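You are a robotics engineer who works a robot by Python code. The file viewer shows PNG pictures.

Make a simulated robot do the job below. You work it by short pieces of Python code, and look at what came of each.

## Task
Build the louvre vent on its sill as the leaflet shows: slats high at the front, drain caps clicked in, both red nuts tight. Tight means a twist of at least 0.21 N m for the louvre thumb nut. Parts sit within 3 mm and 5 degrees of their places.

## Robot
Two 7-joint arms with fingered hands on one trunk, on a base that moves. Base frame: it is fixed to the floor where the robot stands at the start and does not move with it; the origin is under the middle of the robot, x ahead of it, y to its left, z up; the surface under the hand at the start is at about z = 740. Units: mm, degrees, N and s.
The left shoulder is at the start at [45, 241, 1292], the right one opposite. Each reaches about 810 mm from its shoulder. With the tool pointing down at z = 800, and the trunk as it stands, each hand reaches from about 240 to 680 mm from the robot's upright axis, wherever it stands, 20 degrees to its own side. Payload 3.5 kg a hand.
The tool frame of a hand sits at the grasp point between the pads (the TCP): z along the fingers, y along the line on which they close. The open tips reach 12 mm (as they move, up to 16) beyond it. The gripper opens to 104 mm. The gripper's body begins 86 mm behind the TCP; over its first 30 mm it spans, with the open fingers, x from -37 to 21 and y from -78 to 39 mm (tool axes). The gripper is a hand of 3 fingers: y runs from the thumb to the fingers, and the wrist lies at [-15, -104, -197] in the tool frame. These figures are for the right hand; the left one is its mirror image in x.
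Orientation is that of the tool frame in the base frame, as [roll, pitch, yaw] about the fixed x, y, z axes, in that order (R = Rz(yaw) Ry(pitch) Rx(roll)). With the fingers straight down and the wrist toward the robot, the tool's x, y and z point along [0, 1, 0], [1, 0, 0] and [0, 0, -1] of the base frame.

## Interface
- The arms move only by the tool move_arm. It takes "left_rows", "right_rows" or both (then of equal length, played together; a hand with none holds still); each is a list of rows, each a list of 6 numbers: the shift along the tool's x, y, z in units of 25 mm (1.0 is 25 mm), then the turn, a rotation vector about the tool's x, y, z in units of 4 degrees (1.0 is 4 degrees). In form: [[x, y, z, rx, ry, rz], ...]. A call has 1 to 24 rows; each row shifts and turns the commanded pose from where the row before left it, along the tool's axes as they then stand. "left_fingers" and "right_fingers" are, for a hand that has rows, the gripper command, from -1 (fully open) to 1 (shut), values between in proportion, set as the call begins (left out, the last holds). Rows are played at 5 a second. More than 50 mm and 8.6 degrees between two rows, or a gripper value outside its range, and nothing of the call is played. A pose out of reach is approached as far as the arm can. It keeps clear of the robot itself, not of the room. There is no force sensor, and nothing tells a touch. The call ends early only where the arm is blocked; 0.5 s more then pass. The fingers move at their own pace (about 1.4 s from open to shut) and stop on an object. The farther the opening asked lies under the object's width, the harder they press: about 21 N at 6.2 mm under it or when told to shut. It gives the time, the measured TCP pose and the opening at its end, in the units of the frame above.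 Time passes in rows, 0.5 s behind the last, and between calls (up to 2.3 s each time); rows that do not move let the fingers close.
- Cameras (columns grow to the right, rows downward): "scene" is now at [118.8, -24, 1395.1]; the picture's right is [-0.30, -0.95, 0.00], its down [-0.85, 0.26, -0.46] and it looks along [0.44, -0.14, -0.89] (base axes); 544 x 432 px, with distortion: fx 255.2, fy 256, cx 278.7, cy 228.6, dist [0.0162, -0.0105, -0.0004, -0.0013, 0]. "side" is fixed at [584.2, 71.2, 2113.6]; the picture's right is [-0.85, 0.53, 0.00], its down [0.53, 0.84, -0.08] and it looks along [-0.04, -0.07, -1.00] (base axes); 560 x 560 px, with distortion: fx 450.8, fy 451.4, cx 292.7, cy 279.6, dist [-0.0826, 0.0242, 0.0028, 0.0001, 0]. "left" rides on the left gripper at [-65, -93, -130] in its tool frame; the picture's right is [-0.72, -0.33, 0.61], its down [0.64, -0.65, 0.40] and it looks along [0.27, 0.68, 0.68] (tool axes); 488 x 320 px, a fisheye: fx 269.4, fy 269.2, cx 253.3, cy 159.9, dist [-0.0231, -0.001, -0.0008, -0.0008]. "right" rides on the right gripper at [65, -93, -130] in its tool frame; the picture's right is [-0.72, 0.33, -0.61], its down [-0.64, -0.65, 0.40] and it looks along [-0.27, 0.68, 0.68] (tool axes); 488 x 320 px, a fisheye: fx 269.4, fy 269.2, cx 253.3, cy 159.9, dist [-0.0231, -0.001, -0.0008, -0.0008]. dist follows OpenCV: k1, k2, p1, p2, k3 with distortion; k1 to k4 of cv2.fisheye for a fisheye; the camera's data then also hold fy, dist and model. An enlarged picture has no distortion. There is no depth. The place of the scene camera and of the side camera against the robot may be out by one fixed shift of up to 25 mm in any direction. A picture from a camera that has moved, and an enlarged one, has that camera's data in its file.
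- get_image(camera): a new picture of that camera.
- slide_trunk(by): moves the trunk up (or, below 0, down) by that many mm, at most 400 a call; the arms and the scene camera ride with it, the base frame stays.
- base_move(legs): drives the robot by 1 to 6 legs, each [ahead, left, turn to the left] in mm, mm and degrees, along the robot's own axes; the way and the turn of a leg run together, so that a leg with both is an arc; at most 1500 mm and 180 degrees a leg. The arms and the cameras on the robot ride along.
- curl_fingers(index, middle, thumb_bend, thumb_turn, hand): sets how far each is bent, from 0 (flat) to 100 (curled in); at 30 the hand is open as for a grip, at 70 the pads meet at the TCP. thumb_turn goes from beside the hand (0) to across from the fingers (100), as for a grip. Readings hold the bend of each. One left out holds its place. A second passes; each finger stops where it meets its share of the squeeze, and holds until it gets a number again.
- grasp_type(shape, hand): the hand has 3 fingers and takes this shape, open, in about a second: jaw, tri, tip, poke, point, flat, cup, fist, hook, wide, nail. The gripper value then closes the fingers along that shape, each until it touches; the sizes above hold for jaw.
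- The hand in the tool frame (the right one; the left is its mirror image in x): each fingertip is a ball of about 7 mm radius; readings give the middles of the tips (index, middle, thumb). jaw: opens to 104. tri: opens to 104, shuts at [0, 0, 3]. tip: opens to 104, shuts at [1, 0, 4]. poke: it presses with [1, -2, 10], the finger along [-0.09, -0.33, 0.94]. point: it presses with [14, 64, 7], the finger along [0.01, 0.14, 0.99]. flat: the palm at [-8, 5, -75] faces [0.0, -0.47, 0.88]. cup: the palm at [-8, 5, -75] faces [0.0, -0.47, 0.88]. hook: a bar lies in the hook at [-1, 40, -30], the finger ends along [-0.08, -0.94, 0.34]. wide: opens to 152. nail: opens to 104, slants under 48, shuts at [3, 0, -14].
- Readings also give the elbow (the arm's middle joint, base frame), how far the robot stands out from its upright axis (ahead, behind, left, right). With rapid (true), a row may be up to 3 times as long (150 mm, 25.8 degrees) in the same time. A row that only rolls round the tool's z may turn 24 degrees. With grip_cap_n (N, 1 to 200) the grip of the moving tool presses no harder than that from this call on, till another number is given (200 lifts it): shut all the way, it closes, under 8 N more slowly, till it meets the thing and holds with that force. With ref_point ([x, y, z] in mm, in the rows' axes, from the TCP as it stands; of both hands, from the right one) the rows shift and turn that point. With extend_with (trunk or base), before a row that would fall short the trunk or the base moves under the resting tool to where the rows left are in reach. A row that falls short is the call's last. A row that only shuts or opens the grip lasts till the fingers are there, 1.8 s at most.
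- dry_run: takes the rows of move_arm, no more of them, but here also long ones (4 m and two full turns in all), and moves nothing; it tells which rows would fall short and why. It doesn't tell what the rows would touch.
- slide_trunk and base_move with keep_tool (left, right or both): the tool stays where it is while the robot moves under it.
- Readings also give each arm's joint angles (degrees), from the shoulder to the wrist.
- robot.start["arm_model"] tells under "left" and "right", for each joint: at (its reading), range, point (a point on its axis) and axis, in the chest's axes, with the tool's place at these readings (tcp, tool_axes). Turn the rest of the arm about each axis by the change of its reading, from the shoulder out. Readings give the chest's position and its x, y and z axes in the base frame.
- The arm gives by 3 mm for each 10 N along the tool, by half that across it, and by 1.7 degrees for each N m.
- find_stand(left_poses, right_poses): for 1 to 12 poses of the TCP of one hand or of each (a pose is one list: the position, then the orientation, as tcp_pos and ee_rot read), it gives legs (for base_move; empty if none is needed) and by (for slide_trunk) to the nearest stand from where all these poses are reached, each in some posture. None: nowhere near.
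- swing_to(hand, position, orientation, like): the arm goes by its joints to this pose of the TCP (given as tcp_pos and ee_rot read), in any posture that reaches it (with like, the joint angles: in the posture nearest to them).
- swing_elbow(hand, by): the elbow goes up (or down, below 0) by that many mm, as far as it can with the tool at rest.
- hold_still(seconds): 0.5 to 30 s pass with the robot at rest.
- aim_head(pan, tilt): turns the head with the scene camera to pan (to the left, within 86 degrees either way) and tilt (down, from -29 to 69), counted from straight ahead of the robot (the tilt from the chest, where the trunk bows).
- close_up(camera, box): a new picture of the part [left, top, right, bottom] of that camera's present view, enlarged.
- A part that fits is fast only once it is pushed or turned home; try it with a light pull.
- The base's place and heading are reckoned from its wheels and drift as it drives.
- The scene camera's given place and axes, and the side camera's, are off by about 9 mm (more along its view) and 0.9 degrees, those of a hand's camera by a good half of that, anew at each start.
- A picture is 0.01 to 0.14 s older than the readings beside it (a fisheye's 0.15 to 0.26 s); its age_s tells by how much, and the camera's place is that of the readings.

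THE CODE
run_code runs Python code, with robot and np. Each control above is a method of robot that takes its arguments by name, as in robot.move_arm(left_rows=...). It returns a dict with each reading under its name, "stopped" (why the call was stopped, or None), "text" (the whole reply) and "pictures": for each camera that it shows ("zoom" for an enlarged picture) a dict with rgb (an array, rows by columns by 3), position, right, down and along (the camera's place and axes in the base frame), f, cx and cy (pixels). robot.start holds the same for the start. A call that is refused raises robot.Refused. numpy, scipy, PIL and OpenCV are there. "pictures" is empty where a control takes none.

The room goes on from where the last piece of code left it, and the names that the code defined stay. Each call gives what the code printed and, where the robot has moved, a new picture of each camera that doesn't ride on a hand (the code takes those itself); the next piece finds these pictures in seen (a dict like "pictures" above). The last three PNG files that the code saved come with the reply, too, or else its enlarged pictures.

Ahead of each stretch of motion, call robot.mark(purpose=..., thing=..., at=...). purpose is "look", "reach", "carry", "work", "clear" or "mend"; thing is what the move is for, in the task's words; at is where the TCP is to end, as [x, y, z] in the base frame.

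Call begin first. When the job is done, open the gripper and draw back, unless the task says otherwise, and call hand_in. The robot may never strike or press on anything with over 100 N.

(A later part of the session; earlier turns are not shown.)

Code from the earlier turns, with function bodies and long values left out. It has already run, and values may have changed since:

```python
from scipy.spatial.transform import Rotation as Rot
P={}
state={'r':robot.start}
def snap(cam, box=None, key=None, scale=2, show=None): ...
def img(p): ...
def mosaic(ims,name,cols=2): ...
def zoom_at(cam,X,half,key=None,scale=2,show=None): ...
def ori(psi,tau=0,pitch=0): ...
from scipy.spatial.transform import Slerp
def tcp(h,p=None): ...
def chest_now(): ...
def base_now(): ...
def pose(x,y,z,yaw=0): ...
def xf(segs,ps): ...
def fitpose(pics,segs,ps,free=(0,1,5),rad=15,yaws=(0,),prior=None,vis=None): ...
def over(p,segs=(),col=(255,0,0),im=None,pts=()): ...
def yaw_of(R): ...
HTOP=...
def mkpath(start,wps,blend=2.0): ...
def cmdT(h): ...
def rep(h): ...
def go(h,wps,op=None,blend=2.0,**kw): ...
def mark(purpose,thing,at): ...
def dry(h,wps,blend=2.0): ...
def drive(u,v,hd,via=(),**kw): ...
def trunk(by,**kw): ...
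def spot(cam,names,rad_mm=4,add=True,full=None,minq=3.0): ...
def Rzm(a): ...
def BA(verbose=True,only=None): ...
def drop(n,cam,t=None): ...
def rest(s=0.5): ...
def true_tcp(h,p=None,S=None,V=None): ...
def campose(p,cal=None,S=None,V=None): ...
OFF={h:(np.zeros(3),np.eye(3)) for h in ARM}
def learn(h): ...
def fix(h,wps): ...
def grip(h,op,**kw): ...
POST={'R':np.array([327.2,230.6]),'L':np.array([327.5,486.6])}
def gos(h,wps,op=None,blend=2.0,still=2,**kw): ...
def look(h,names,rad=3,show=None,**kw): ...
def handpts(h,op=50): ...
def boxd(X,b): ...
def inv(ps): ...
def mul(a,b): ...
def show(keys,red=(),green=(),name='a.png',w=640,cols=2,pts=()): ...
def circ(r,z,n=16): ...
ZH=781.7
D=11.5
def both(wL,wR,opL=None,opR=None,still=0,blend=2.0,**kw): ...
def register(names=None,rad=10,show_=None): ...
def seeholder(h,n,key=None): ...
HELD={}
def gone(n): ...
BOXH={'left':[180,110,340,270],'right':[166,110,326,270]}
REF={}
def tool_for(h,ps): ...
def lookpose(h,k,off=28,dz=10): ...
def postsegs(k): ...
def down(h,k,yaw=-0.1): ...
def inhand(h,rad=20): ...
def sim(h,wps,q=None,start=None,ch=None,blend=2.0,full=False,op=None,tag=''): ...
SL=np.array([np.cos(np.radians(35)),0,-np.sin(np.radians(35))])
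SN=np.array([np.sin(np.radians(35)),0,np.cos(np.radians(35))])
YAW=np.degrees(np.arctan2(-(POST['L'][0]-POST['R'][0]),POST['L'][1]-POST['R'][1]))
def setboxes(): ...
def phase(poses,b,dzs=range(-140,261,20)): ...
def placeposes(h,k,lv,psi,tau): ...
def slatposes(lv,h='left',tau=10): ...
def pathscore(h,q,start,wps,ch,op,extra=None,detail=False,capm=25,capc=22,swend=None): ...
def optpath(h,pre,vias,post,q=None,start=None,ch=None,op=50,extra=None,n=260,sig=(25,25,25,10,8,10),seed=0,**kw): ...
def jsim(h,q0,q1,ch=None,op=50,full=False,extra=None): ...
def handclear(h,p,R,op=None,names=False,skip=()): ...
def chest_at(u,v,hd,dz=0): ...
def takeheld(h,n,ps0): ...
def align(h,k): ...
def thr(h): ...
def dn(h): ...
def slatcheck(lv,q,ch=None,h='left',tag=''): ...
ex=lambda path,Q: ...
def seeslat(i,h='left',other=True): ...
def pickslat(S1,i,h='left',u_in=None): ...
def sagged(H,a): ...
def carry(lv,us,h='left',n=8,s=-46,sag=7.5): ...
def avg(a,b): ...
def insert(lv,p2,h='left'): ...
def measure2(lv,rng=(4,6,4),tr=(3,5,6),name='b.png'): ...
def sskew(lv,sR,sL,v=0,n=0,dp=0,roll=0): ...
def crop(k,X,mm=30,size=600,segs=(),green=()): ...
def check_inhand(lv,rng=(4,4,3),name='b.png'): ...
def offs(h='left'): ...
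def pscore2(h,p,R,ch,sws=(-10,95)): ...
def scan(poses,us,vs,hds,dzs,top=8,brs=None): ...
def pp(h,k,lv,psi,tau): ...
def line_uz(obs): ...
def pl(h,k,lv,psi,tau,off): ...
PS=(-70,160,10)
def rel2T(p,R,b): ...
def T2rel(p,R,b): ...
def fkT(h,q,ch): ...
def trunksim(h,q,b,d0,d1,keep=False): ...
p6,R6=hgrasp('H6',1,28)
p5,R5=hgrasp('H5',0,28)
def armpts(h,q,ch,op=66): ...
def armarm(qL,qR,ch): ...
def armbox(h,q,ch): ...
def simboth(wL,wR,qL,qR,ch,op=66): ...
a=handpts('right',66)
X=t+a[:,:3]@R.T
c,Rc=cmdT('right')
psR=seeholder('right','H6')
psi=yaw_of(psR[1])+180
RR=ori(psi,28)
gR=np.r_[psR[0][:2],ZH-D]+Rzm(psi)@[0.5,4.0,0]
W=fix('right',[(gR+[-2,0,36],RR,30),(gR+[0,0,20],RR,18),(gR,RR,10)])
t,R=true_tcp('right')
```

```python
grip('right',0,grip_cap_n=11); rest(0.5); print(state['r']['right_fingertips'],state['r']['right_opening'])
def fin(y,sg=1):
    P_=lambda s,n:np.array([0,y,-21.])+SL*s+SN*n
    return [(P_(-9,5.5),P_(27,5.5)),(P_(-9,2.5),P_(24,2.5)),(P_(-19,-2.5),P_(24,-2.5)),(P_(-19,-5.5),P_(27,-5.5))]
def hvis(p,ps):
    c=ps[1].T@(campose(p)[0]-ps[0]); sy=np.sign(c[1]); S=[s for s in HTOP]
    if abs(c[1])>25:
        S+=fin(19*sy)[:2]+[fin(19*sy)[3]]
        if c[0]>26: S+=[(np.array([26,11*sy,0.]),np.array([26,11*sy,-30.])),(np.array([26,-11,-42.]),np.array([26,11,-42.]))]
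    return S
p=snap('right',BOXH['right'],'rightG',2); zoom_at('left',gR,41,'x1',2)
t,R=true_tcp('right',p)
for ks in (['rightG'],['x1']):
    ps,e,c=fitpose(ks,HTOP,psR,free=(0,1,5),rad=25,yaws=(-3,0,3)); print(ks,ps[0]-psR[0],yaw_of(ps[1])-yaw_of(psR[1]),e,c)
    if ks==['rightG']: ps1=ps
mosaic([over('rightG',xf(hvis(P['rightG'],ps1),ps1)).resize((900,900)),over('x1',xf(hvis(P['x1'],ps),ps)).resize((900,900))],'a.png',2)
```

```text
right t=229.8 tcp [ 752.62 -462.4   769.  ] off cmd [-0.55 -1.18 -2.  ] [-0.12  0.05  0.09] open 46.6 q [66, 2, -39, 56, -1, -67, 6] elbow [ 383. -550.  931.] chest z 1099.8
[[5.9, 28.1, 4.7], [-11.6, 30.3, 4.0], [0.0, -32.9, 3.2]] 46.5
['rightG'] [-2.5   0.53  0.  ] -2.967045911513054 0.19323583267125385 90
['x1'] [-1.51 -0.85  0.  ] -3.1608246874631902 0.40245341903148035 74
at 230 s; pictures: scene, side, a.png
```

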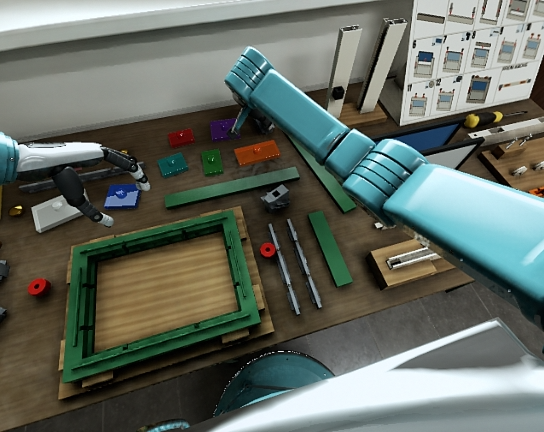

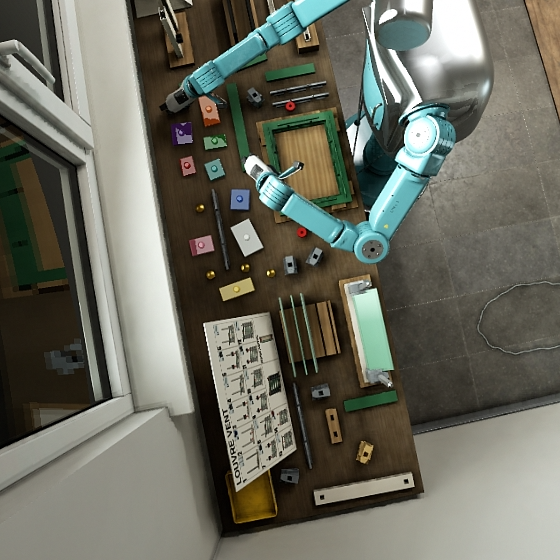

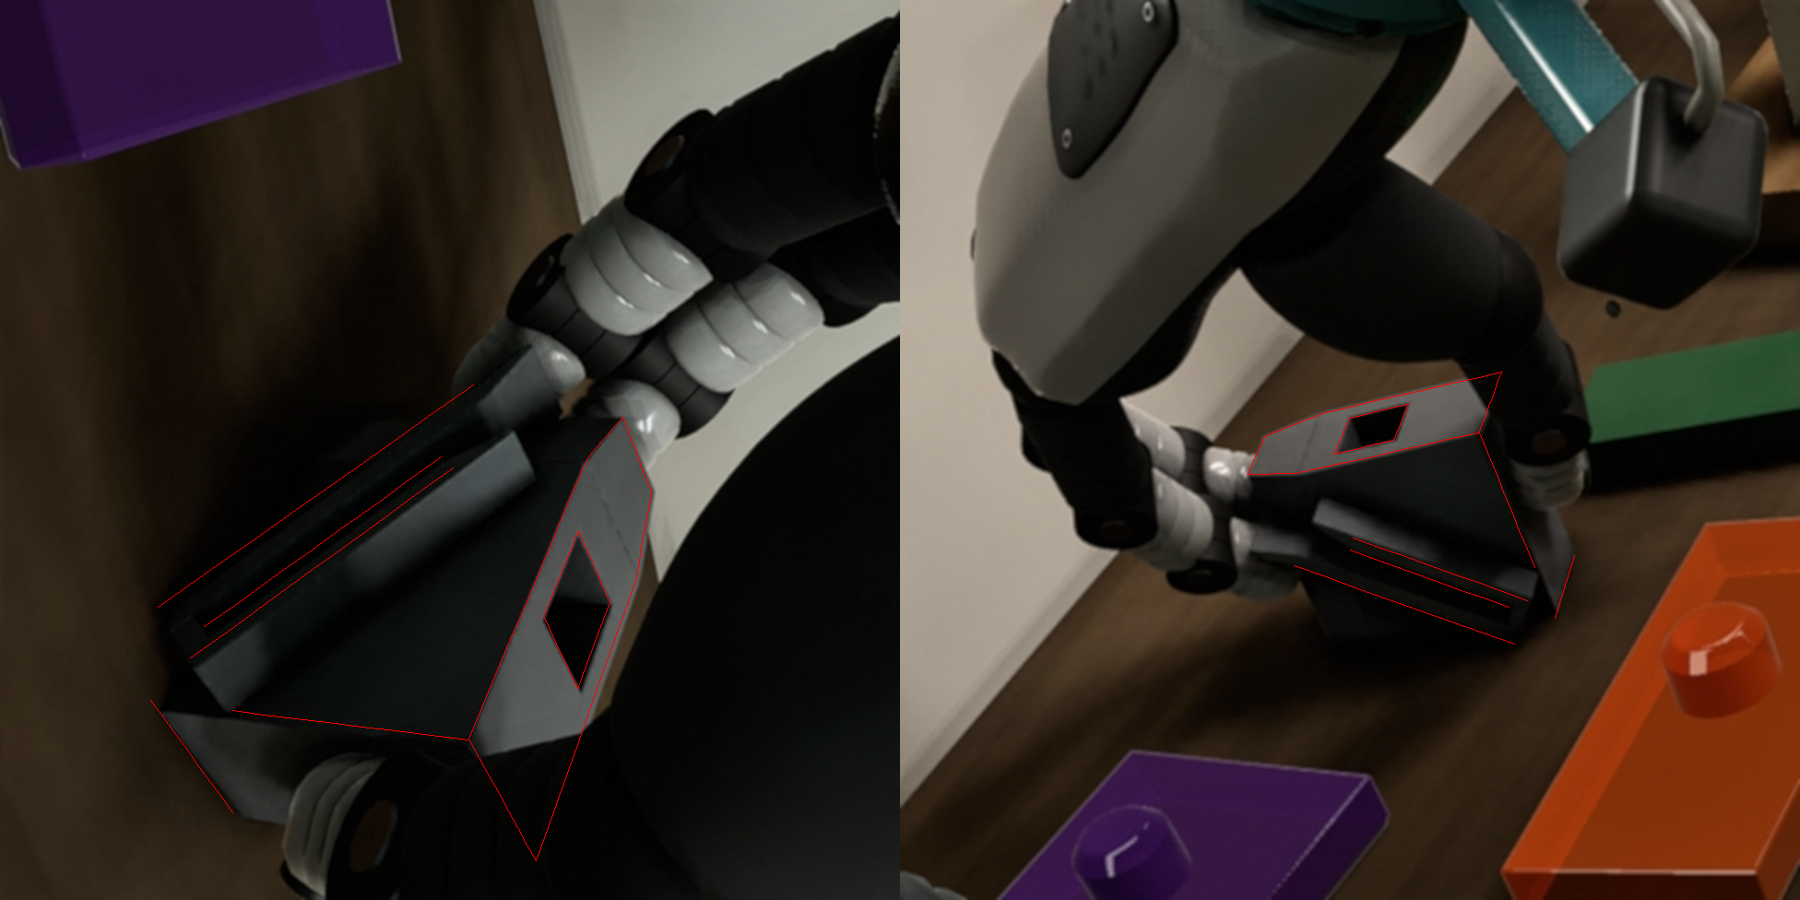

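```python
def hfit(keys,ps0,rad=0,prior=(2,2,1.5,3,3,3)):
    ps,e,c=fitpose(keys,None,ps0,free=(0,1,2,3,4,5),rad=rad,prior=prior,vis=hvis); print(keys,'shift',ps[0]-ps0[0],'turn',np.degrees(Rot.from_matrix(ps[1]@ps0[1].T).as_rotvec()),round(e,2),c); return ps
psA=hfit(['rightG'],ps1); psB=hfit(['rightG','x1'],ps1)
HELD['right']=mul(inv(true_tcp('right',P['rightG'])),psA); REF['right']=(np.zeros(3),np.eye(3)); gone('H6')
mark('carry','slat holder',np.r_[POST['R'],884])
c,Rc=cmdT('right'); gos('right',[(c+[0,0,10],Rc,8),(c+[-6,0,55],Rc,25)],blend=1.5,still=2); print(state['r']['right_fingertips'])
def inhand2(h,other=None,rad=15,name='a.png'):
    p=snap(h,BOXH[h],h+'G2',2); t0=true_tcp(h,p); ps0=mul(t0,HELD[h]); ps=hfit([h+'G2'],ps0,rad); ks=[h+'G2']
    for i,cam in enumerate(other or ()):
        zoom_at(cam,ps[0]-[0,0,20],46 if cam in('scene','side') else 41,f'x{i}',2); hfit([f'x{i}'],ps,10,prior=(2,2,2,3,3,3)); ks.append(f'x{i}')
    HELD[h]=mul(inv(t0),ps); mosaic([over(k,xf(hvis(P[k],ps),ps)).resize((800,int(800*img(k).height/img(k).width))) for k in ks],name,len(ks)); return ps
ps=inhand2('right',['left'])
```

```text
['rightG'] shift [ 0.64 -0.78 -0.3 ] turn [-1.57 -1.02  1.15] 0.09 242
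['rightG', 'x1'] shift [ 0.49 -0.68 -0.16] turn [-1.49 -1.02  1.22] 0.18 350
right t=231.8 tcp [ 748.22 -462.35  824.  ] off cmd [ 1.05 -1.13 -2.  ] [-0.12  0.05  0.09] open 46.1 q [68, 3, -37, 64, 1, -76, 4] elbow [ 388. -557.  941.] chest z 1099.7
[[5.9, 28.1, 4.7], [-11.6, 30.3, 4.0], [0.0, -32.9, 3.2]]
['rightG2'] shift [-0.02  0.06 -0.11] turn [-0.2  -0.15 -0.04] 0.08 248
['x0'] shift [-0.61 -0.63 -1.41] turn [0.28 0.11 0.26] 0.13 155
at 232 s; pictures: scene, side, a.png
```

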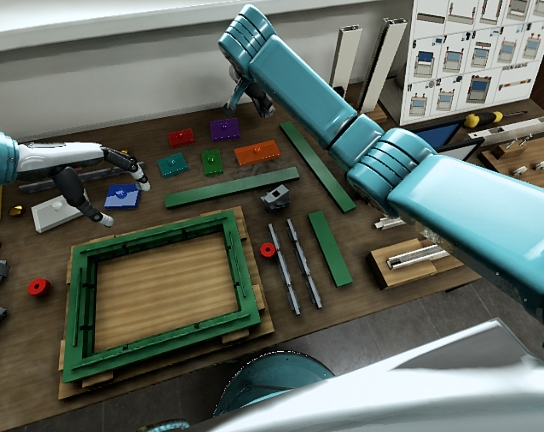

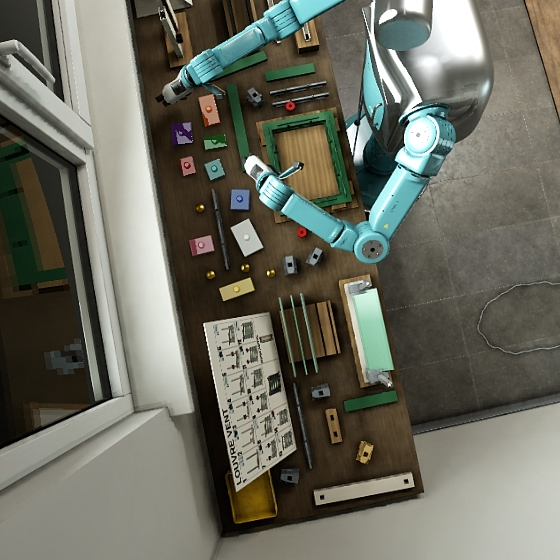

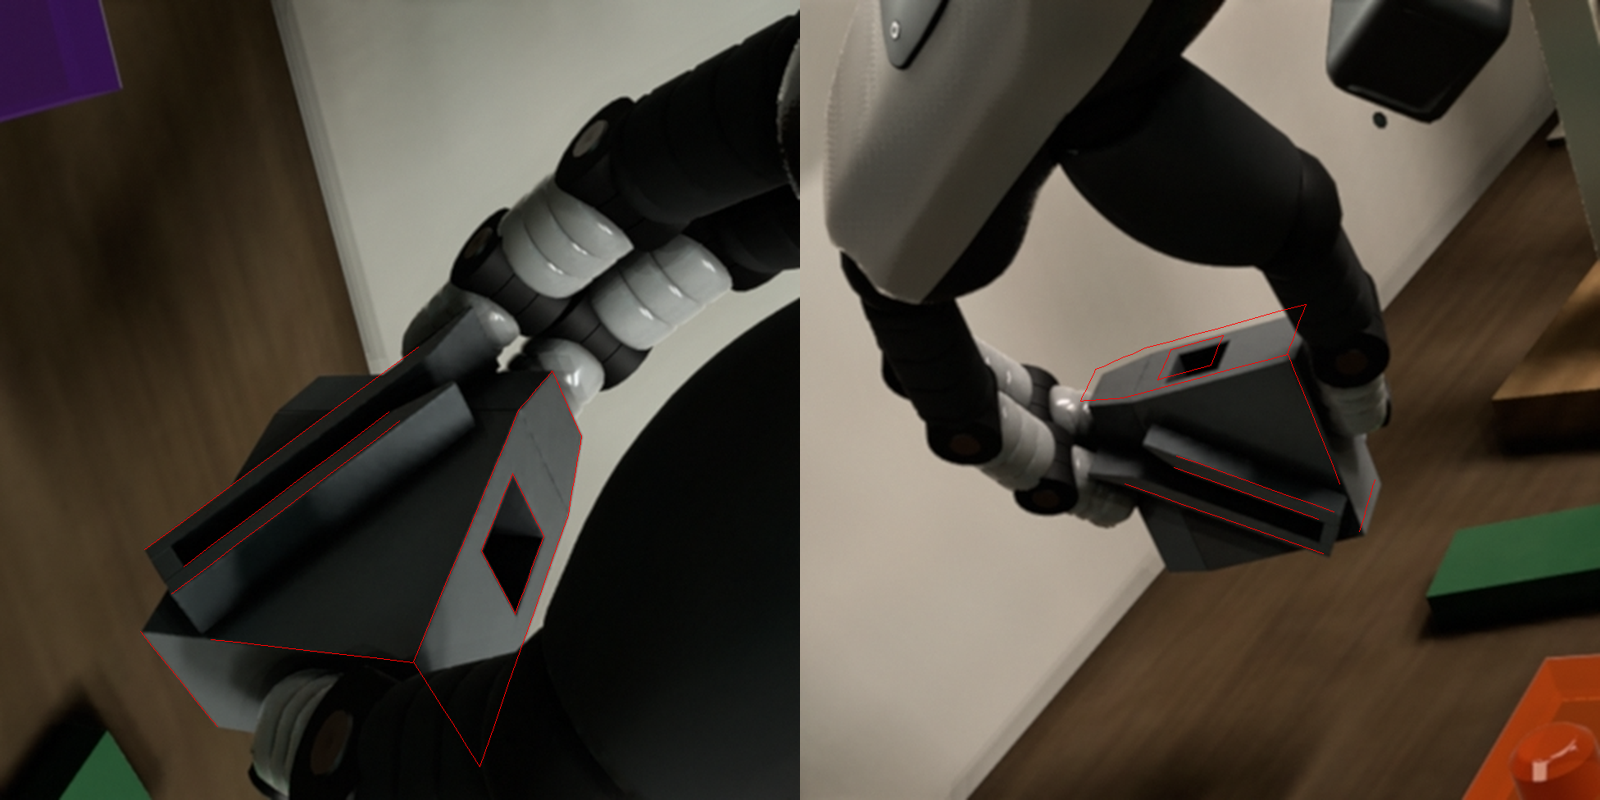

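```python
Qn=lambda h:np.array(state['r'][h+'_joint angles'])
WL=[((510,-300,838),ori(-60,26)),(p5+[0,0,52],R5)]; WR=[((690,-500,905),ori(25,20)),((630,-560,950),ori(35,10))]
state['skip']=['H5']
qL,qR=simboth(WL,WR,Qn('left'),Qn('right'),chest_now()); qL,qR=simboth([(p5,R5)],None,qL,qR,chest_now()); state['skip']=[]
```

```text
left 8 rows; margin 25 (j2) min|q6| 74 err 0.0 {} q [68, 2, -54, 72, 77, -74, -6] elbow [383. -89. 936.]
 right 7 rows; margin 10 (j6) min|q6| 78 err 0.0 {} q [63, 23, -12, 101, 40, -105, -13] elbow [ 360. -670.  937.]
  arm-arm [148, 140, 165, 129] end 121 {}
 left 4 rows; margin 24 (j2) min|q6| 69 err 0.0 {'frame': 28} q [65, 1, -56, 66, 76, -69, -12] elbow [371. -94. 919.]
  arm-arm [123, 142] end 146 {}
at 232 s; pictures: none, as the robot has not moved
```

```python
state['skip']=['H5']
for e,o in (((660,-540,935),ori(35,0)),((660,-530,930),ori(50,-5)),((650,-520,930),ori(60,-10))):
    WR=[((700,-490,890),ori(27,18)),(e,o)]; qL,qR=simboth(WL,WR,Qn('left'),Qn('right'),chest_now()); simboth([(p5,R5)],None,qL,qR,chest_now())
state['skip']=[]
```

```text
left 8 rows; margin 25 (j2) min|q6| 74 err 0.0 {} q [68, 2, -54, 72, 77, -74, -6] elbow [383. -89. 936.]
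 right 7 rows; margin 14 (j6) min|q6| 78 err 0.0 {} q [67, 19, -11, 87, 43, -101, -14] elbow [ 375. -650.  949.]
  arm-arm [149, 148, 166, 127] end 120 {}
 left 4 rows; margin 24 (j2) min|q6| 69 err 0.0 {'frame': 28} q [65, 1, -56, 66, 76, -69, -12] elbow [371. -94. 919.]
  arm-arm [123, 137] end 140 {}
 left 8 rows; margin 25 (j2) min|q6| 74 err 0.0 {} q [68, 2, -54, 72, 77, -74, -6] elbow [383. -89. 936.]
 right 8 rows; margin 13 (j6) min|q6| 78 err 0.0 {} q [71, 19, -11, 74, 53, -102, -29] elbow [ 387. -647.  968.]
  arm-arm [150, 156, 163, 115] end 108 {}
 left 4 rows; margin 24 (j2) min|q6| 69 err 0.0 {'frame': 28} q [65, 1, -56, 66, 76, -69, -12] elbow [371. -94. 919.]
  arm-arm [110, 126] end 129 {}
 left 8 rows; margin 25 (j2) min|q6| 74 err 0.0 {} q [68, 2, -54, 72, 77, -74, -6] elbow [383. -89. 936.]
 right 10 rows; margin 10 (j6) min|q6| 78 err 0.0 {} q [75, 17, -12, 65, 60, -105, -36] elbow [ 396. -641.  985.]
  arm-arm [149, 148, 142, 108, 89] end 88 {}
 left 4 rows; margin 24 (j2) min|q6| 69 err 0.0 {'frame': 28} q [65, 1, -56, 66, 76, -69, -12] elbow [371. -94. 919.]
  arm-arm [90, 108] end 112 {}
at 232 s; pictures: none, as the robot has not moved
```

```python
WR=[((700,-490,890),ori(27,18)),((660,-540,935),ori(35,0))]
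mark('reach','slat holder',p5)
both(WL,WR,still=2)
look('left',['H5']); psL=seeholder('left','H5'); learn('left'); snap('left',None,'l1',2,'a.png')
```

```text
left t=233.9 tcp [ 510.98 -430.11  823.4 ] off cmd [-1.02 -0.42  1.2 ] [ 0.2  0.2 -0. ] open 66.5 q [68, 2, -54, 72, 77, -74, -6] elbow [383. -91. 934.] chest z 1099.8
right t=233.9 tcp [ 660.65 -540.58  933.1 ] off cmd [ 0.65 -0.58 -1.9 ] [-0.16 -0.11 -0.09] open 45.7 q [68, 23, -16, 87, 47, -98, -12] elbow [ 371. -665.  958.] chest z 1099.8
left {'H5': ([-0.5, -0.0], np.float64(9.1), 'ok')}
left H5 seen at [ 0.02 -0.06  0.  ] 0.9 0.15 132
left true-cmd [-0.29  0.34  0.13] [ 0.29  0.17 -0.03]
at 234 s; pictures: scene, side, a.png
```

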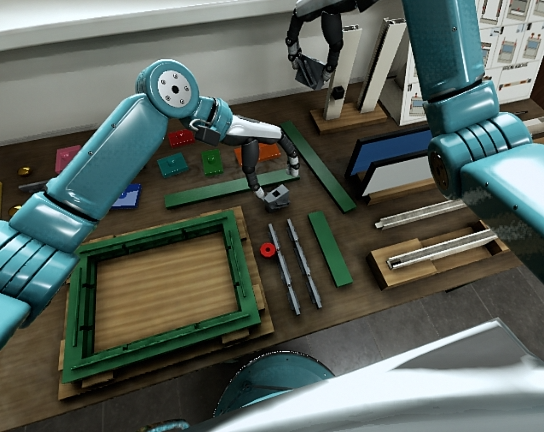

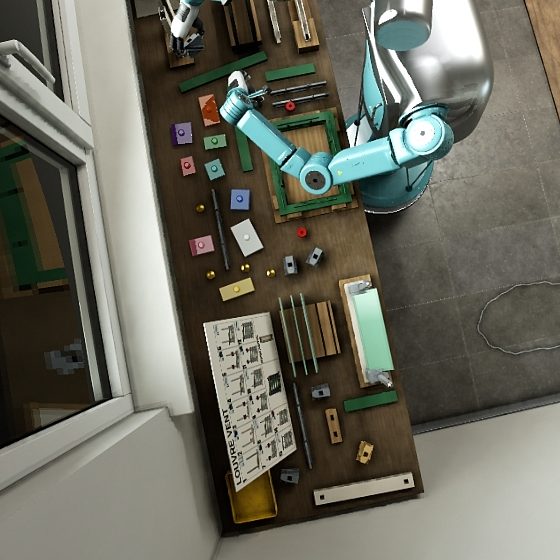

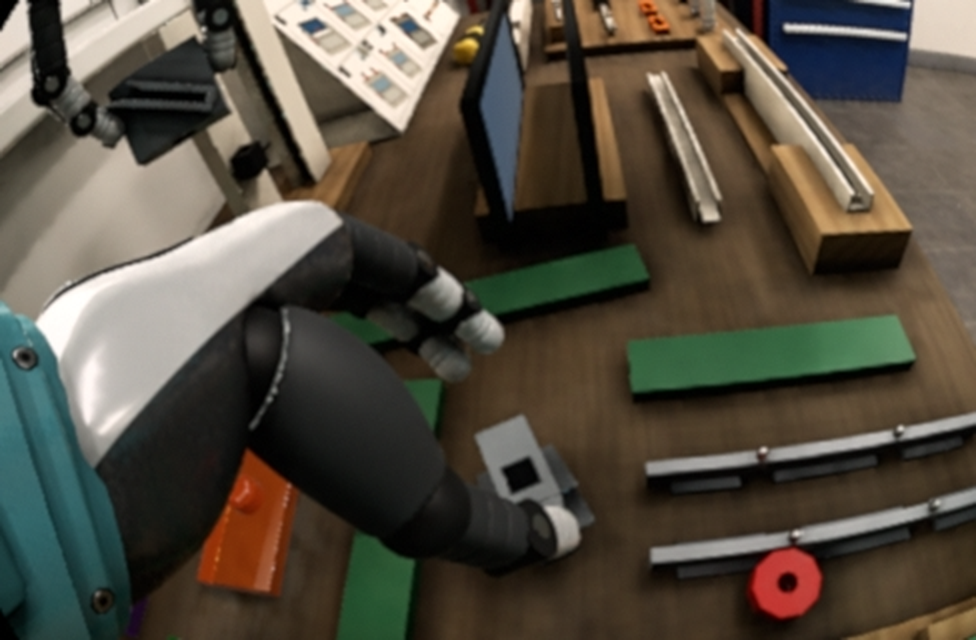

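```python
N2=np.array([406.5,-382,758.]); zoom_at('left',N2,41,'n2a',2); zoom_at('scene',N2,46,'n2b',2); zoom_at('side',N2,47,'n2c',2)
gL=np.r_[psL[0][:2],ZH-D]; RL=ori(yaw_of(psL[1])-0.4,28); OFF['left']=(np.array([0.2,-0.3,0.5]),np.eye(3))
gos('left',fix('left',[(gL+[0,0,22],RL,22),(gL,RL,10)]),blend=1.5,still=0)
grip('left',0,grip_cap_n=11); rest(0.5); print(state['r']['left_fingertips'])
im=takeheld('left','H5',psL)
mark('carry','slat holder',np.r_[POST['L'],884])
c,Rc=cmdT('left'); W=[(c+[0,0,12],Rc,10),(c+[0,10,55],Rc,30),((500,-260,855),ori(-40,28))]; simboth(W,None,Qn('left'),Qn('right'),chest_now())
gos('left',W,still=2); im2=inhand('left'); mosaic([im.resize((600,600)),im2],'a.png',2)
mosaic([crop(k,N2-[0,0,8],45) for k in('n2a','n2b','n2c')],'b.png',3)
```

```text
left t=235.4 tcp [ 512.85 -430.26  770.2 ] off cmd [ 0.63 -0.21 -0.5 ] [0.32 0.14 0.03] open 66.5 q [64, 1, -55, 66, 75, -70, -12] elbow [369. -94. 916.] chest z 1099.8
left t=236.7 tcp [ 512.91 -430.13  770.3 ] off cmd [ 0.69 -0.08 -0.4 ] [0.32 0.14 0.03] open 46.9 q [64, 1, -55, 66, 75, -70, -12] elbow [369. -94. 916.] chest z 1099.8
[[-5.6, 30.0, 3.7], [11.2, 28.4, 4.5], [0.2, -33.2, 2.9]]
left H5 moved [-0.49  1.09  0.  ] -0.2 0.15 110
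left held [ -6.43  -1.9  -11.08] bias [ 0.46  0.   -0.69] [-0.52 -0.56  0.07] 0.08 0.14 781.8858266715201
 left 9 rows; margin 24 (j2) min|q6| 70 err 0.0 {'frame': 29} q [54, 34, -41, 112, 71, -73, 23] elbow [313.  78. 913.]
  arm-arm [139, 132, 155, 216, 251] end 251 {}
left t=239.6 tcp [ 500.73 -260.56  854.4 ] off cmd [ 0.73 -0.56 -0.6 ] [-0.04  0.26 -0.38] open 45.4 q [56, 34, -42, 111, 72, -73, 23] elbow [314.  78. 917.] chest z 1100.0
left slip [ 0.3   0.41 -0.43] [-1.6   0.65  0.22] 0.09 144 [[-5.6, 30.0, 3.7], [11.2, 28.4, 4.5], [0.2, -33.2, 2.9]]
at 240 s; pictures: scene, side, a.png, b.png
```

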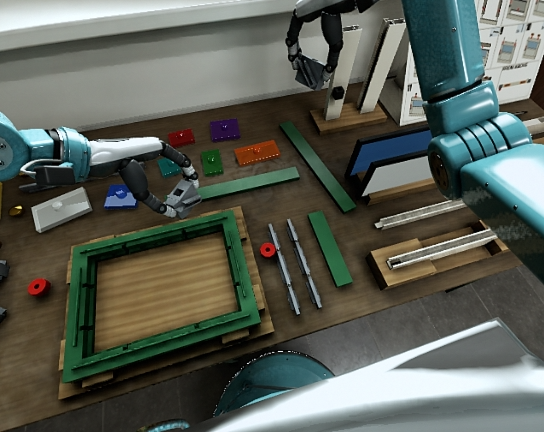

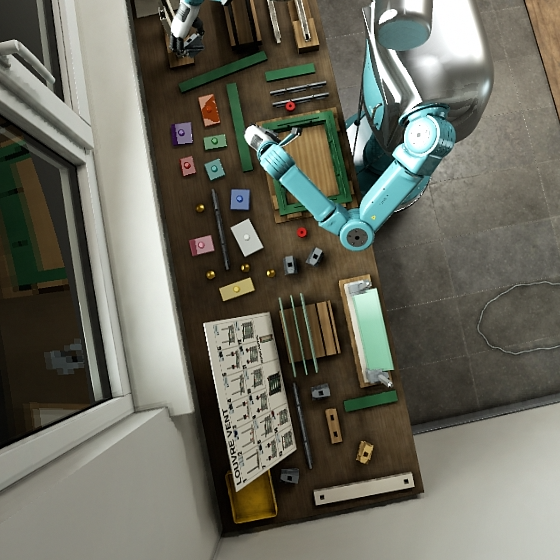

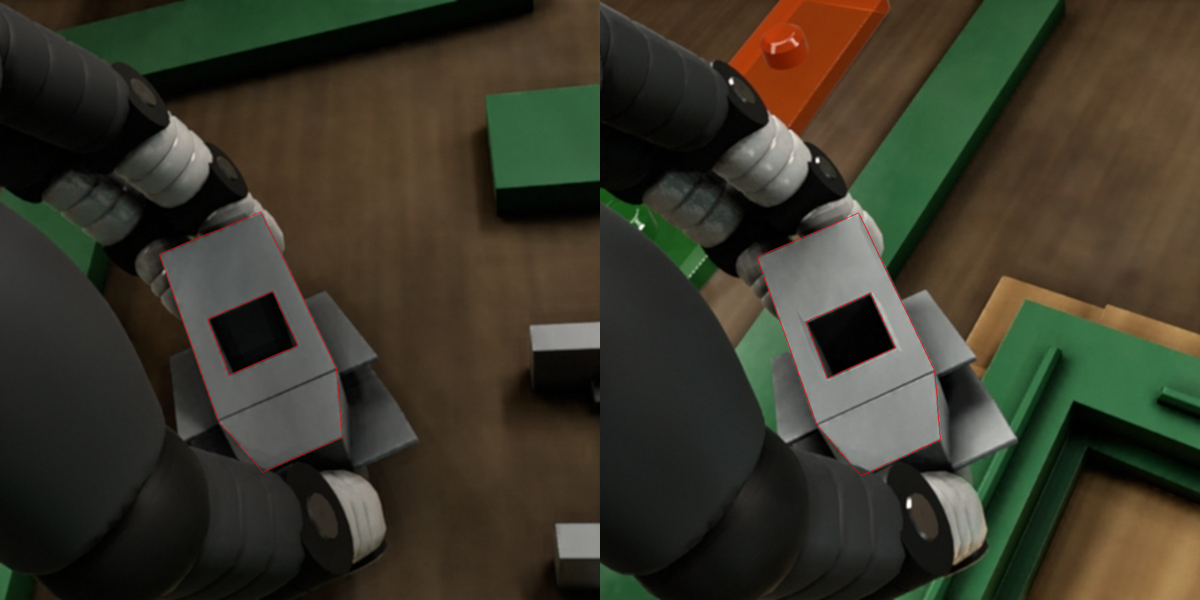

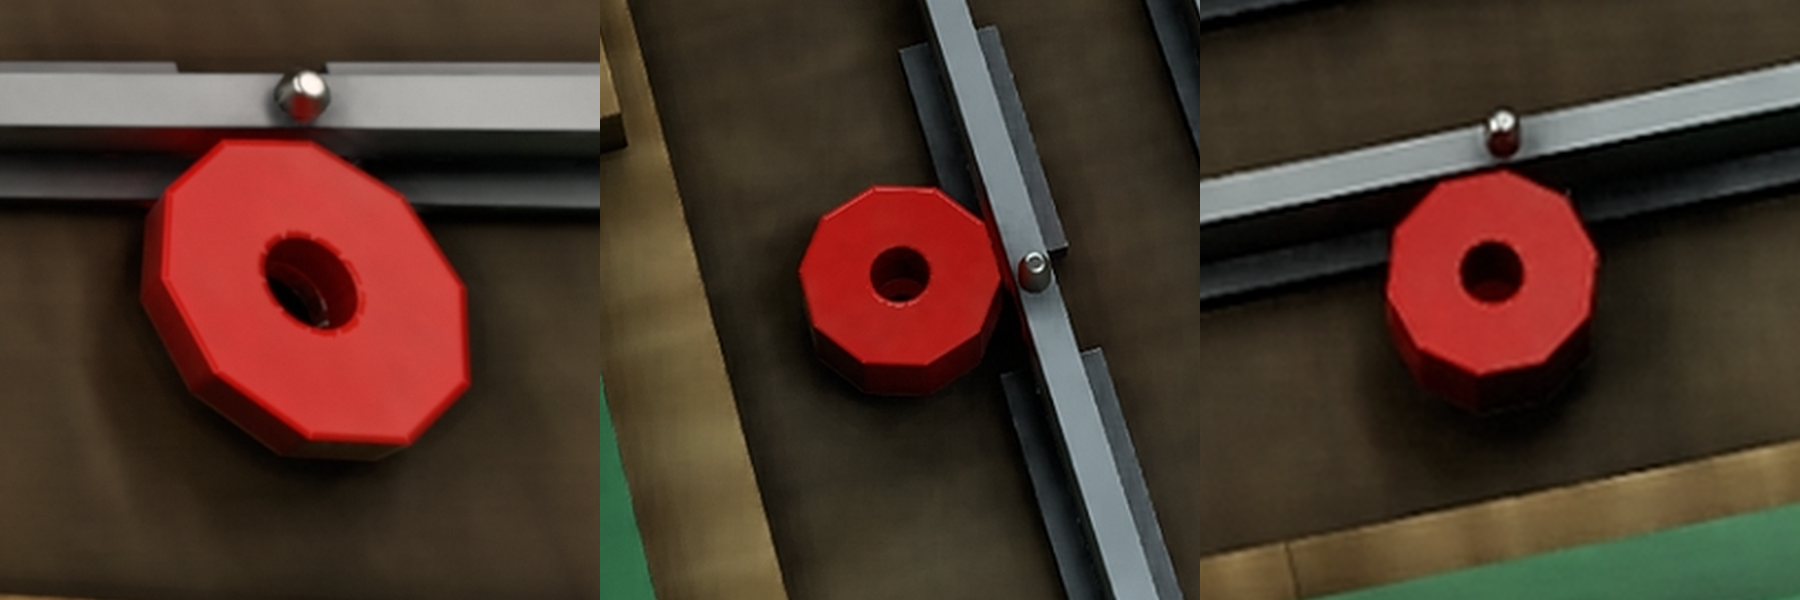

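```python
trunk(213); rep('left'); rep('right')
if tcp('left')[0][2]>1055 and tcp('right')[0][2]>1055:
    drive(*PS); register(['H3','H2','bFR','H7','bNR','sgNR','sgNL','Ht']); rep('left'); rep('right')
    mosaic([inhand('left')],'b.png',1); inhand2('right')
```

```text
trunk None [-69.0, -306.7, 1312.7] [0.9358, -0.3476, -0.0585] [-406.0, 348.0]
left t=242.8 tcp [ 501.49 -261.45 1066.4 ] off cmd [0. 0. 0.] [0. 0. 0.] open 45.4 q [50, 28, -41, 95, 73, -73, 13] elbow [ 280.   48. 1138.] chest z 1312.7
right t=242.8 tcp [ 661.24 -541.   1144.9 ] off cmd [0. 0. 0.] [0. 0. 0.] open 46.5 q [68, 19, -21, 65, 47, -88, -20] elbow [ 340. -646. 1212.] chest z 1312.7
legs [[-51.6, 485.2, 9.9]] stopped None base [-71.56 152.29  10.21] stand 5
scene {'H3': ([0.9, -5.6], np.float64(25.3), 'ok'), 'H2': ([0.9, -5.9], np.float64(26.6), 'ok'), 'bFR': ([0.6, -6.0], np.float64(19.0), 'ok')}
scene {'H7': ([0.4, -0.1], np.float64(15.1), 'ok'), 'bNR': ([0.3, 0.2], np.float64(15.6), 'ok'), 'sgNR': ([0.3, 0.1], np.float64(14.1), 'ok'), 'sgNL': ([0.8, 0.1], np.float64(17.0), 'ok'), 'Ht': ([1.0, -1.0], np.float64(10.9), 'ok')}
stand 5 [0.24 0.61 0.28]
('scene', 246.3) [ 0.    0.    0.1   0.06 -0.03  0.  ]
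rms 0.28 []
base [-72.53 157.97  10.13]
left t=246.3 tcp [ 388.99  295.38 1068.  ] off cmd [0. 0. 0.] [0. 0. 0.] open 45.4 q [50, 28, -41, 95, 73, -73, 13] elbow [ 116.  561. 1139.] chest z 1312.9
right t=246.3 tcp [ 593.01   47.18 1146.1 ] off cmd [0. 0. 0.] [0. 0. 0.] open 46.1 q [68, 19, -21, 65, 47, -88, -20] elbow [ 296. -113. 1213.] chest z 1312.9
left slip [ 0.43 -0.25 -0.62] [-0.08 -0.32  0.12] 0.09 137 [[-5.6, 30.0, 3.7], [11.2, 28.4, 4.5], [0.2, -33.2, 2.9]]
['rightG2'] shift [ 0.07 -0.22  0.49] turn [-0.37 -0.96  0.39] 0.08 239
at 246 s; pictures: scene, side, b.png, a.png
```

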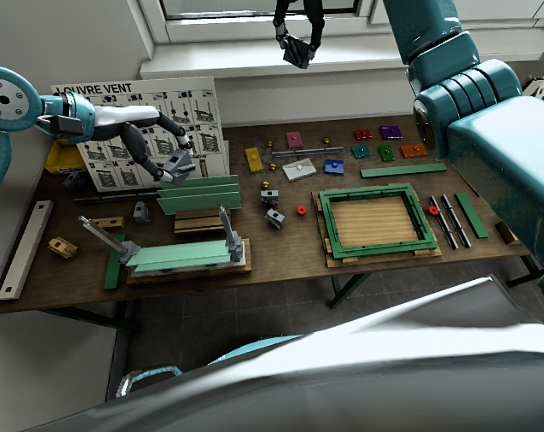

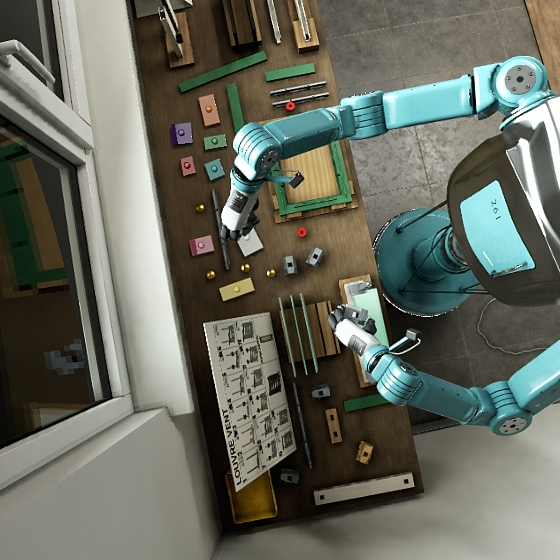

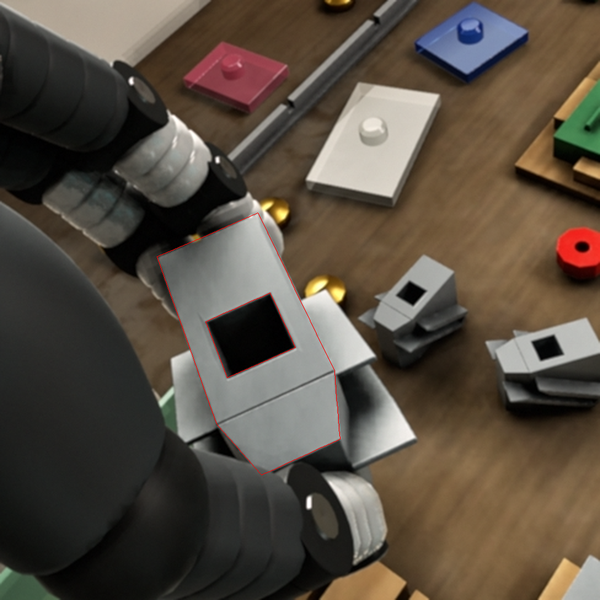

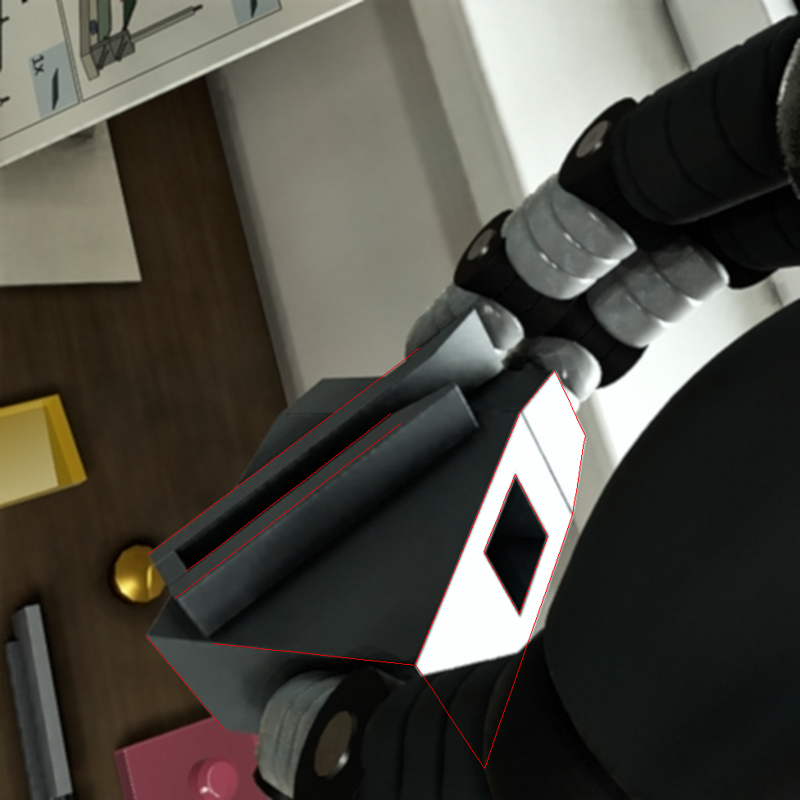

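```python
def seeposts(cams=('scene','side'),update=False):
    out={}; ims=[]
    for k in POST:
        ks=[]
        for cam in cams:
            zoom_at(cam,(*POST[k],985),46 if cam=='scene' else 47,cam+k,2); ks.append(cam+k)
        vis=postsegs(k); V=lambda p_,ps:[(a,np.r_[b[:2],max(b[2],-70)]) for a,b in vis(p_,ps)]+circ(3.3,0)
        for kk in ks:
            try:
                pp,e,c=fitpose([kk],None,pose(*POST[k],1012),free=(0,1),rad=8,vis=V); print(k,kk,pp[0][:2]-POST[k],round(e,2),c); out[k,kk]=pp[0][:2]
                ims.append(crop(kk,pp[0]-[0,0,15],35,400,segs=xf(V(P[kk],pp),pp)))
            except Exception as ex: print(k,kk,'failed')
    mosaic(ims,'a.png',4); return out
seeposts()
spot('side',['sNR','sFR','bFR','bNR','bNL','H2','H3'],add=False); spot('scene',['sNR','sFR','bFR','bNR','bNL'],add=False)
lpR=tool_for('right',pose(*POST['R'],1012+42+14,YAW)); print(lpR[0],Rot.from_matrix(lpR[1]@ori(180,28).T).as_rotvec(degrees=True))
hexR=lambda path,Q: min(p[2] for p,R in path)-1040+22
WR,qR=optpath('right',[],[(450,150,1120,110,15,0)],[(*lpR,25)],op=48,n=200,extra=hexR)
f,zs=down('right','R',YAW); sim('right',[f(1000),f(zs)],q=qR,op=48); sim('right',WR,op=48,full=True)
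lpL=lookpose('left','L',off=32); WL=[((335,470,1068),Slerp([0,1],Rot.from_matrix([cmdT('left')[1],lpL[1]]))(0.8).as_matrix()),(*lpL,25)]
qL,qR=simboth(WL,WR,Qn('left'),Qn('right'),chest_now(),48); f,zs=down('left','L',YAW); sim('left',[f(1000),f(zs)],q=qL,op=48)
```

```text
R sceneR [ 1.04 -0.05] 0.13 39
R sideR [ 0.36 -1.4 ] 0.16 13
L sceneL [0.46 1.39] 0.12 54
L sideL [-1.   -3.07] 0.37 8
side {'sNR': ([3.7, 0.1], np.float64(9.6), 'ok'), 'sFR': ([0.9, 0.5], np.float64(26.8), 'ok'), 'bFR': ([1.5, 0.1], np.float64(24.9), 'ok'), 'bNR': ([-0.2, 0.1], np.float64(23.4), 'ok'), 'bNL': ([-4.8, -0.8], np.float64(0.3), 'BAD'), 'H2': ([-0.1, 0.1], np.float64(28.3), 'ok'), 'H3': ([0.0, 0.1], np.float64(26.7), 'ok')}
scene {'sNR': ([0.2, 0.4], np.float64(22.1), 'ok'), 'sFR': ([-0.2, 0.1], np.float64(0.7), 'BAD'), 'bFR': ([-0.1, -0.0], np.float64(20.1), 'ok'), 'bNR': ([0.1, -0.1], np.float64(15.6), 'ok'), 'bNL': ([-0.3, -0.1], np.float64(8.3), 'ok')}
[ 324.72  226.75 1055.33] [-2.87 -0.88  1.09]
right score 7.0 {'m': 25, 'q6': 31, 'post': 164, 'torso': 157, 'wall': 910, 'hand': 27, 'err': 0, 'rows': 22, 'jump': 16, 'extra': 31} vias [[408, 225, 1048, 90, 51, 25]] q [74, 18, -73, 80, 112, -90, -119] 180
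 right 6 rows; margin 26 (j6) min|q6| 81 err 0.0 {'postR': 8, 'louvre': 10, 'stackR': 15} q [60, 11, -80, 58, 104, -81, -140] elbow [ 268.  -56. 1151.]
[ 588.   53. 1144.] [ 65.  20. -21.  69.  47. -88. -19.] [ 290. -116. 1201.] {}
[ 570.   71. 1134.] [ 59.  21. -21.  81.  46. -85. -18.] [ 275. -124. 1172.] {}
[ 546.   94. 1121.] [ 51.  22. -22.  93.  43. -81. -18.] [ 254. -131. 1139.] {}
[ 521.  117. 1108.] [ 44.  22. -23. 103.  40. -75. -19.] [ 231. -137. 1113.] {}
[ 497.  140. 1095.] [ 37.  22. -26. 110.  35. -68. -20.] [ 206. -141. 1090.] {}
[ 473.  163. 1082.] [ 31.  22. -29. 115.  29. -61. -23.] [ 180. -144. 1071.] {}
[ 449.  186. 1069.] [ 25.  22. -32. 118.  23. -52. -27.] [ 155. -145. 1055.] {}
[ 425.  208. 1057.] [ 20.  21. -36. 119.  18. -44. -31.] [ 131. -146. 1043.] {}
[ 408.  222. 1050.] [ 20.  24. -40. 119.  19. -38. -35.] [ 130. -158. 1046.] {}
[ 399.  225. 1049.] [ 26.  30. -45. 119.  29. -35. -39.] [ 154. -181. 1068.] {}
[ 393.  225. 1049.] [ 34.  35. -51. 117.  42. -33. -45.] [ 183. -200. 1097.] {}
[ 386.  225. 1050.] [ 42.  39. -58. 115.  57. -32. -55.] [ 208. -212. 1128.] {}
[ 379.  226. 1050.] [ 50.  41. -64. 113.  74. -33. -68.] [ 226. -214. 1152.] {}
[ 372.  226. 1051.] [ 54.  40. -65. 110.  87. -38. -81.] [ 238. -209. 1164.] {}
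[ 365.  226. 1052.] [ 57.  38. -65. 106.  95. -46. -90.] [ 248. -199. 1170.] {}
[ 359.  226. 1052.] [ 59.  36. -66. 102. 101. -54. -97.] [ 258. -186. 1177.] {'postR': 28}
[ 352.  226. 1053.] [  62.   33.  -66.   98.  104.  -62. -102.] [ 268. -170. 1184.] {'postR': 27}
[ 345.  226. 1053.] [  65.   30.  -67.   94.  107.  -70. -107.] [ 278. -153. 1192.] {'postR': 27}
[ 338.  226. 1054.] [  68.   26.  -69.   89.  109.  -77. -111.] [ 287. -133. 1201.] {'postR': 29}
[ 332.  227. 1055.] [  71.   22.  -71.   85.  111.  -84. -115.] [ 294. -111. 1209.] {}
[ 326.  227. 1055.] [  73.   19.  -72.   81.  111.  -89. -118.] [ 298.  -95. 1216.] {}
[ 325.  227. 1055.] [  73.   18.  -72.   80.  112.  -91. -119.] [ 299.  -89. 1218.] {}
 right 22 rows; margin 24 (j6) min|q6| 32 err 0.0 {'postR': 27} q [73, 18, -72, 80, 112, -91, -119] elbow [ 299.  -89. 1218.]
 left 9 rows; margin 33 (j4) min|q6| 60 err 0.0 {} q [24, 62, -19, 109, 78, -60, 22] elbow [ -42.  672. 1179.]
 right 22 rows; margin 24 (j6) min|q6| 32 err 0.0 {'postR': 27} q [73, 18, -72, 80, 112, -91, -119] elbow [ 299.  -89. 1218.]
  arm-arm [250, 253, 263, 252, 232, 229, 229, 233, 242, 252, 260] end 261 {}
 left 7 rows; margin 34 (j4) min|q6| 43 err 0.0 {'postL': 12, 'louvre': 9, 'stackL': 13} q [16, 48, -29, 94, 68, -43, 10] elbow [ -43.  624. 1109.]
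at 246 s; pictures: a.png
```

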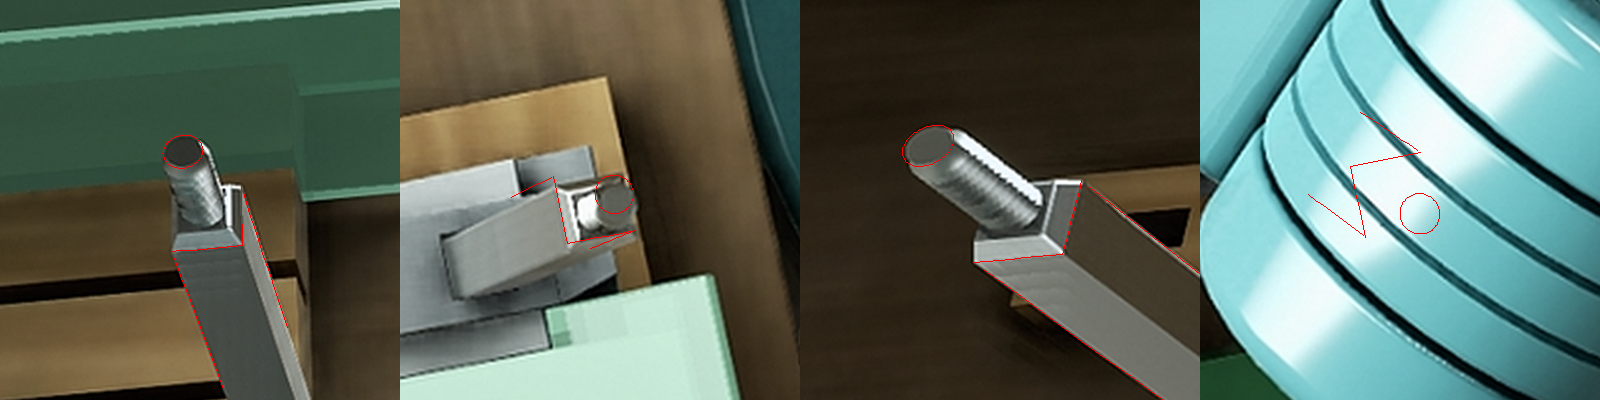

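```python
for via in ((450,150,1110,110,20,0),(430,190,1085,100,32,8),(420,200,1075,95,38,12),(440,170,1075,90,35,15)):
    W=[(np.array(via[:3],float),ori(*via[3:])),(*lpR,25)]; sim('right',W,op=48,tag=str(via))
W=[((420,200,1078),ori(95,38,12)),(lpR[0]+[12,0,6],Rzm(-8)@lpR[1]),(*lpR,25)]; q=sim('right',W,op=48); sim('right',[f_ for f_ in (down('right','R',YAW)[0](1000),down('right','R',YAW)[0](853.4))],q=q,op=48)
def holdclear(h,W):
    g=np.array([(x,y,z) for x in(-27,0,26) for y in(-19,0,19) for z in(-42,-21,0)]); o=99
    for w in mkpath(cmdT(h),W):
        t,R=mul(w,HELD[h]); X=g@R.T+t; o=min(o,min(boxd(X,((POST[k][0]-6,POST[k][1]-6,769),(POST[k][0]+6,POST[k][1]+6,1012))).min() for k in POST))
    print(h,'holder to posts',round(o))
holdclear('right',W); holdclear('left',WL); WR=W; dry('right',WR)
```

```text
(450, 150, 1110, 110, 20, 0) right 19 rows; margin 6 (j6) min|q6| 89 err 0.0 {} q [57, 9, -46, 80, 91, -109, -115] elbow [ 268.  -52. 1151.]
(430, 190, 1085, 100, 32, 8) right 20 rows; margin 8 (j6) min|q6| 74 err 0.0 {} q [59, 10, -49, 80, 93, -107, -115] elbow [ 272.  -59. 1158.]
(420, 200, 1075, 95, 38, 12) right 20 rows; margin 11 (j6) min|q6| 64 err 0.0 {} q [61, 12, -52, 80, 96, -104, -115] elbow [ 277.  -65. 1166.]
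(440, 170, 1075, 90, 35, 15) right 20 rows; margin 10 (j6) min|q6| 63 err 0.0 {} q [60, 11, -51, 80, 95, -105, -115] elbow [ 276.  -63. 1164.]
 right 20 rows; margin 10 (j6) min|q6| 65 err 0.0 {} q [61, 12, -52, 80, 96, -105, -115] elbow [ 277.  -64. 1166.]
 right 6 rows; margin 11 (j6) min|q6| 93 err 0.0 {'postR': 8, 'louvre': 10, 'stackR': 15} q [50, 7, -59, 59, 85, -93, -139] elbow [ 242.  -45. 1117.]
right holder to posts 14
left holder to posts 12
20 rows: every row is in reach
right fingertips at the last pose, as now bent (base frame): [[355.0, 104.0, 1049.0], [359.0, 118.0, 1056.0], [415.0, 88.0, 1053.0]]
at 246 s; pictures: scene, side
```

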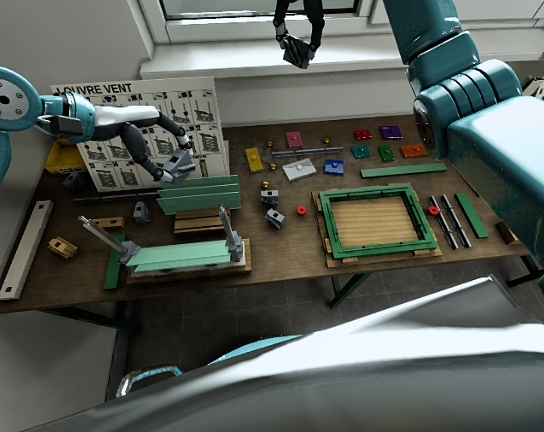

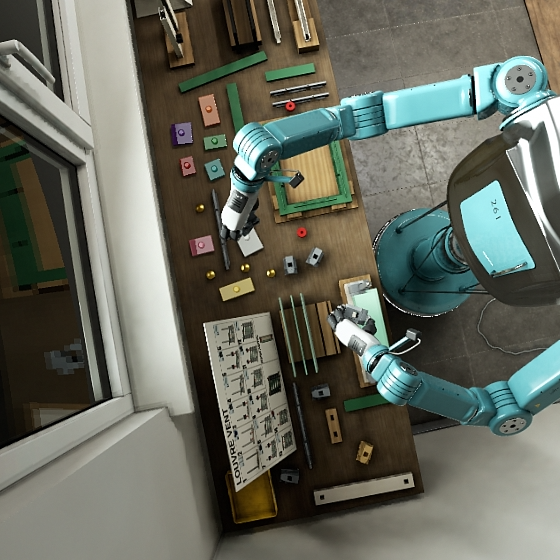

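```python
mark('carry','slat holder',np.r_[POST['R'],884])
both(WL,WR,still=2)
register(['H3','H2','bFR','H7','bNR','sgNR','sgNL'])
imL=align('left','L')
snap('right',None,'r1',2,'b.png'); zoom_at('scene',(*POST['R'],1020),46,'x0',2); zoom_at('left',(*POST['R'],1020),41,'x1',2); zoom_at('right',(*POST['R'],1015),70,'x2',2)
ps=mul(true_tcp('right'),HELD['right']); vis=postsegs('R'); pp=pose(*POST['R'],1012)
mosaic([imL.resize((700,700))]+[over(k,xf(vis(P[k],pp)+circ(3.3,0),pp),(0,255,0),over(k,xf(hvis(P[k],ps),ps))).resize((700,int(700*img(k).height/img(k).width))) for k in('x0','x1','x2')],'a.png',2)
```

```text
left t=251.5 tcp [ 329.06  519.82 1050.4 ] off cmd [ 0.38  1.04 -1.82] [ 0.02  0.37 -0.06] open 45.4 q [24, 62, -19, 109, 79, -61, 22] elbow [ -43.  674. 1180.] chest z 1313.1
right t=251.5 tcp [ 326.41  227.84 1056.2 ] off cmd [1.68 1.09 0.87] [ 0.18  0.04 -0.06] open 45.0 q [62, 13, -55, 80, 98, -102, -116] elbow [ 276.  -71. 1173.] chest z 1313.1
scene {'H3': ([-0.2, -0.8], np.float64(26.0), 'ok'), 'H2': ([0.0, -1.0], np.float64(27.4), 'ok'), 'bFR': ([-0.4, -1.1], np.float64(19.4), 'ok')}
scene {'H7': ([0.4, -0.1], np.float64(15.7), 'ok'), 'bNR': ([0.1, 0.1], np.float64(15.7), 'ok'), 'sgNR': ([0.2, 0.2], np.float64(13.3), 'ok'), 'sgNL': ([0.8, 0.2], np.float64(17.4), 'ok')}
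stand 5 [0.68 2.23 0.2 ]
('scene', 251.5) [ 0.    0.    0.05 -0.01 -0.01  0.  ]
rms 0.17 []
base [-72.62 159.77  10.06]
left post off [1.7  1.26 0.  ] [-0.14 -0.04  0.  ] 0.21 199 | slip [-0.44  0.15  0.07] [ 0.21 -0.19 -0.09] 0.15 | holder bottom vs stud [-1.6  34.07  8.48] tilt [ 0.38  0.25 -0.4 ]
   OFF [ 1.4  -0.53  1.6 ]
at 251 s; pictures: scene, side, b.png, a.png
```

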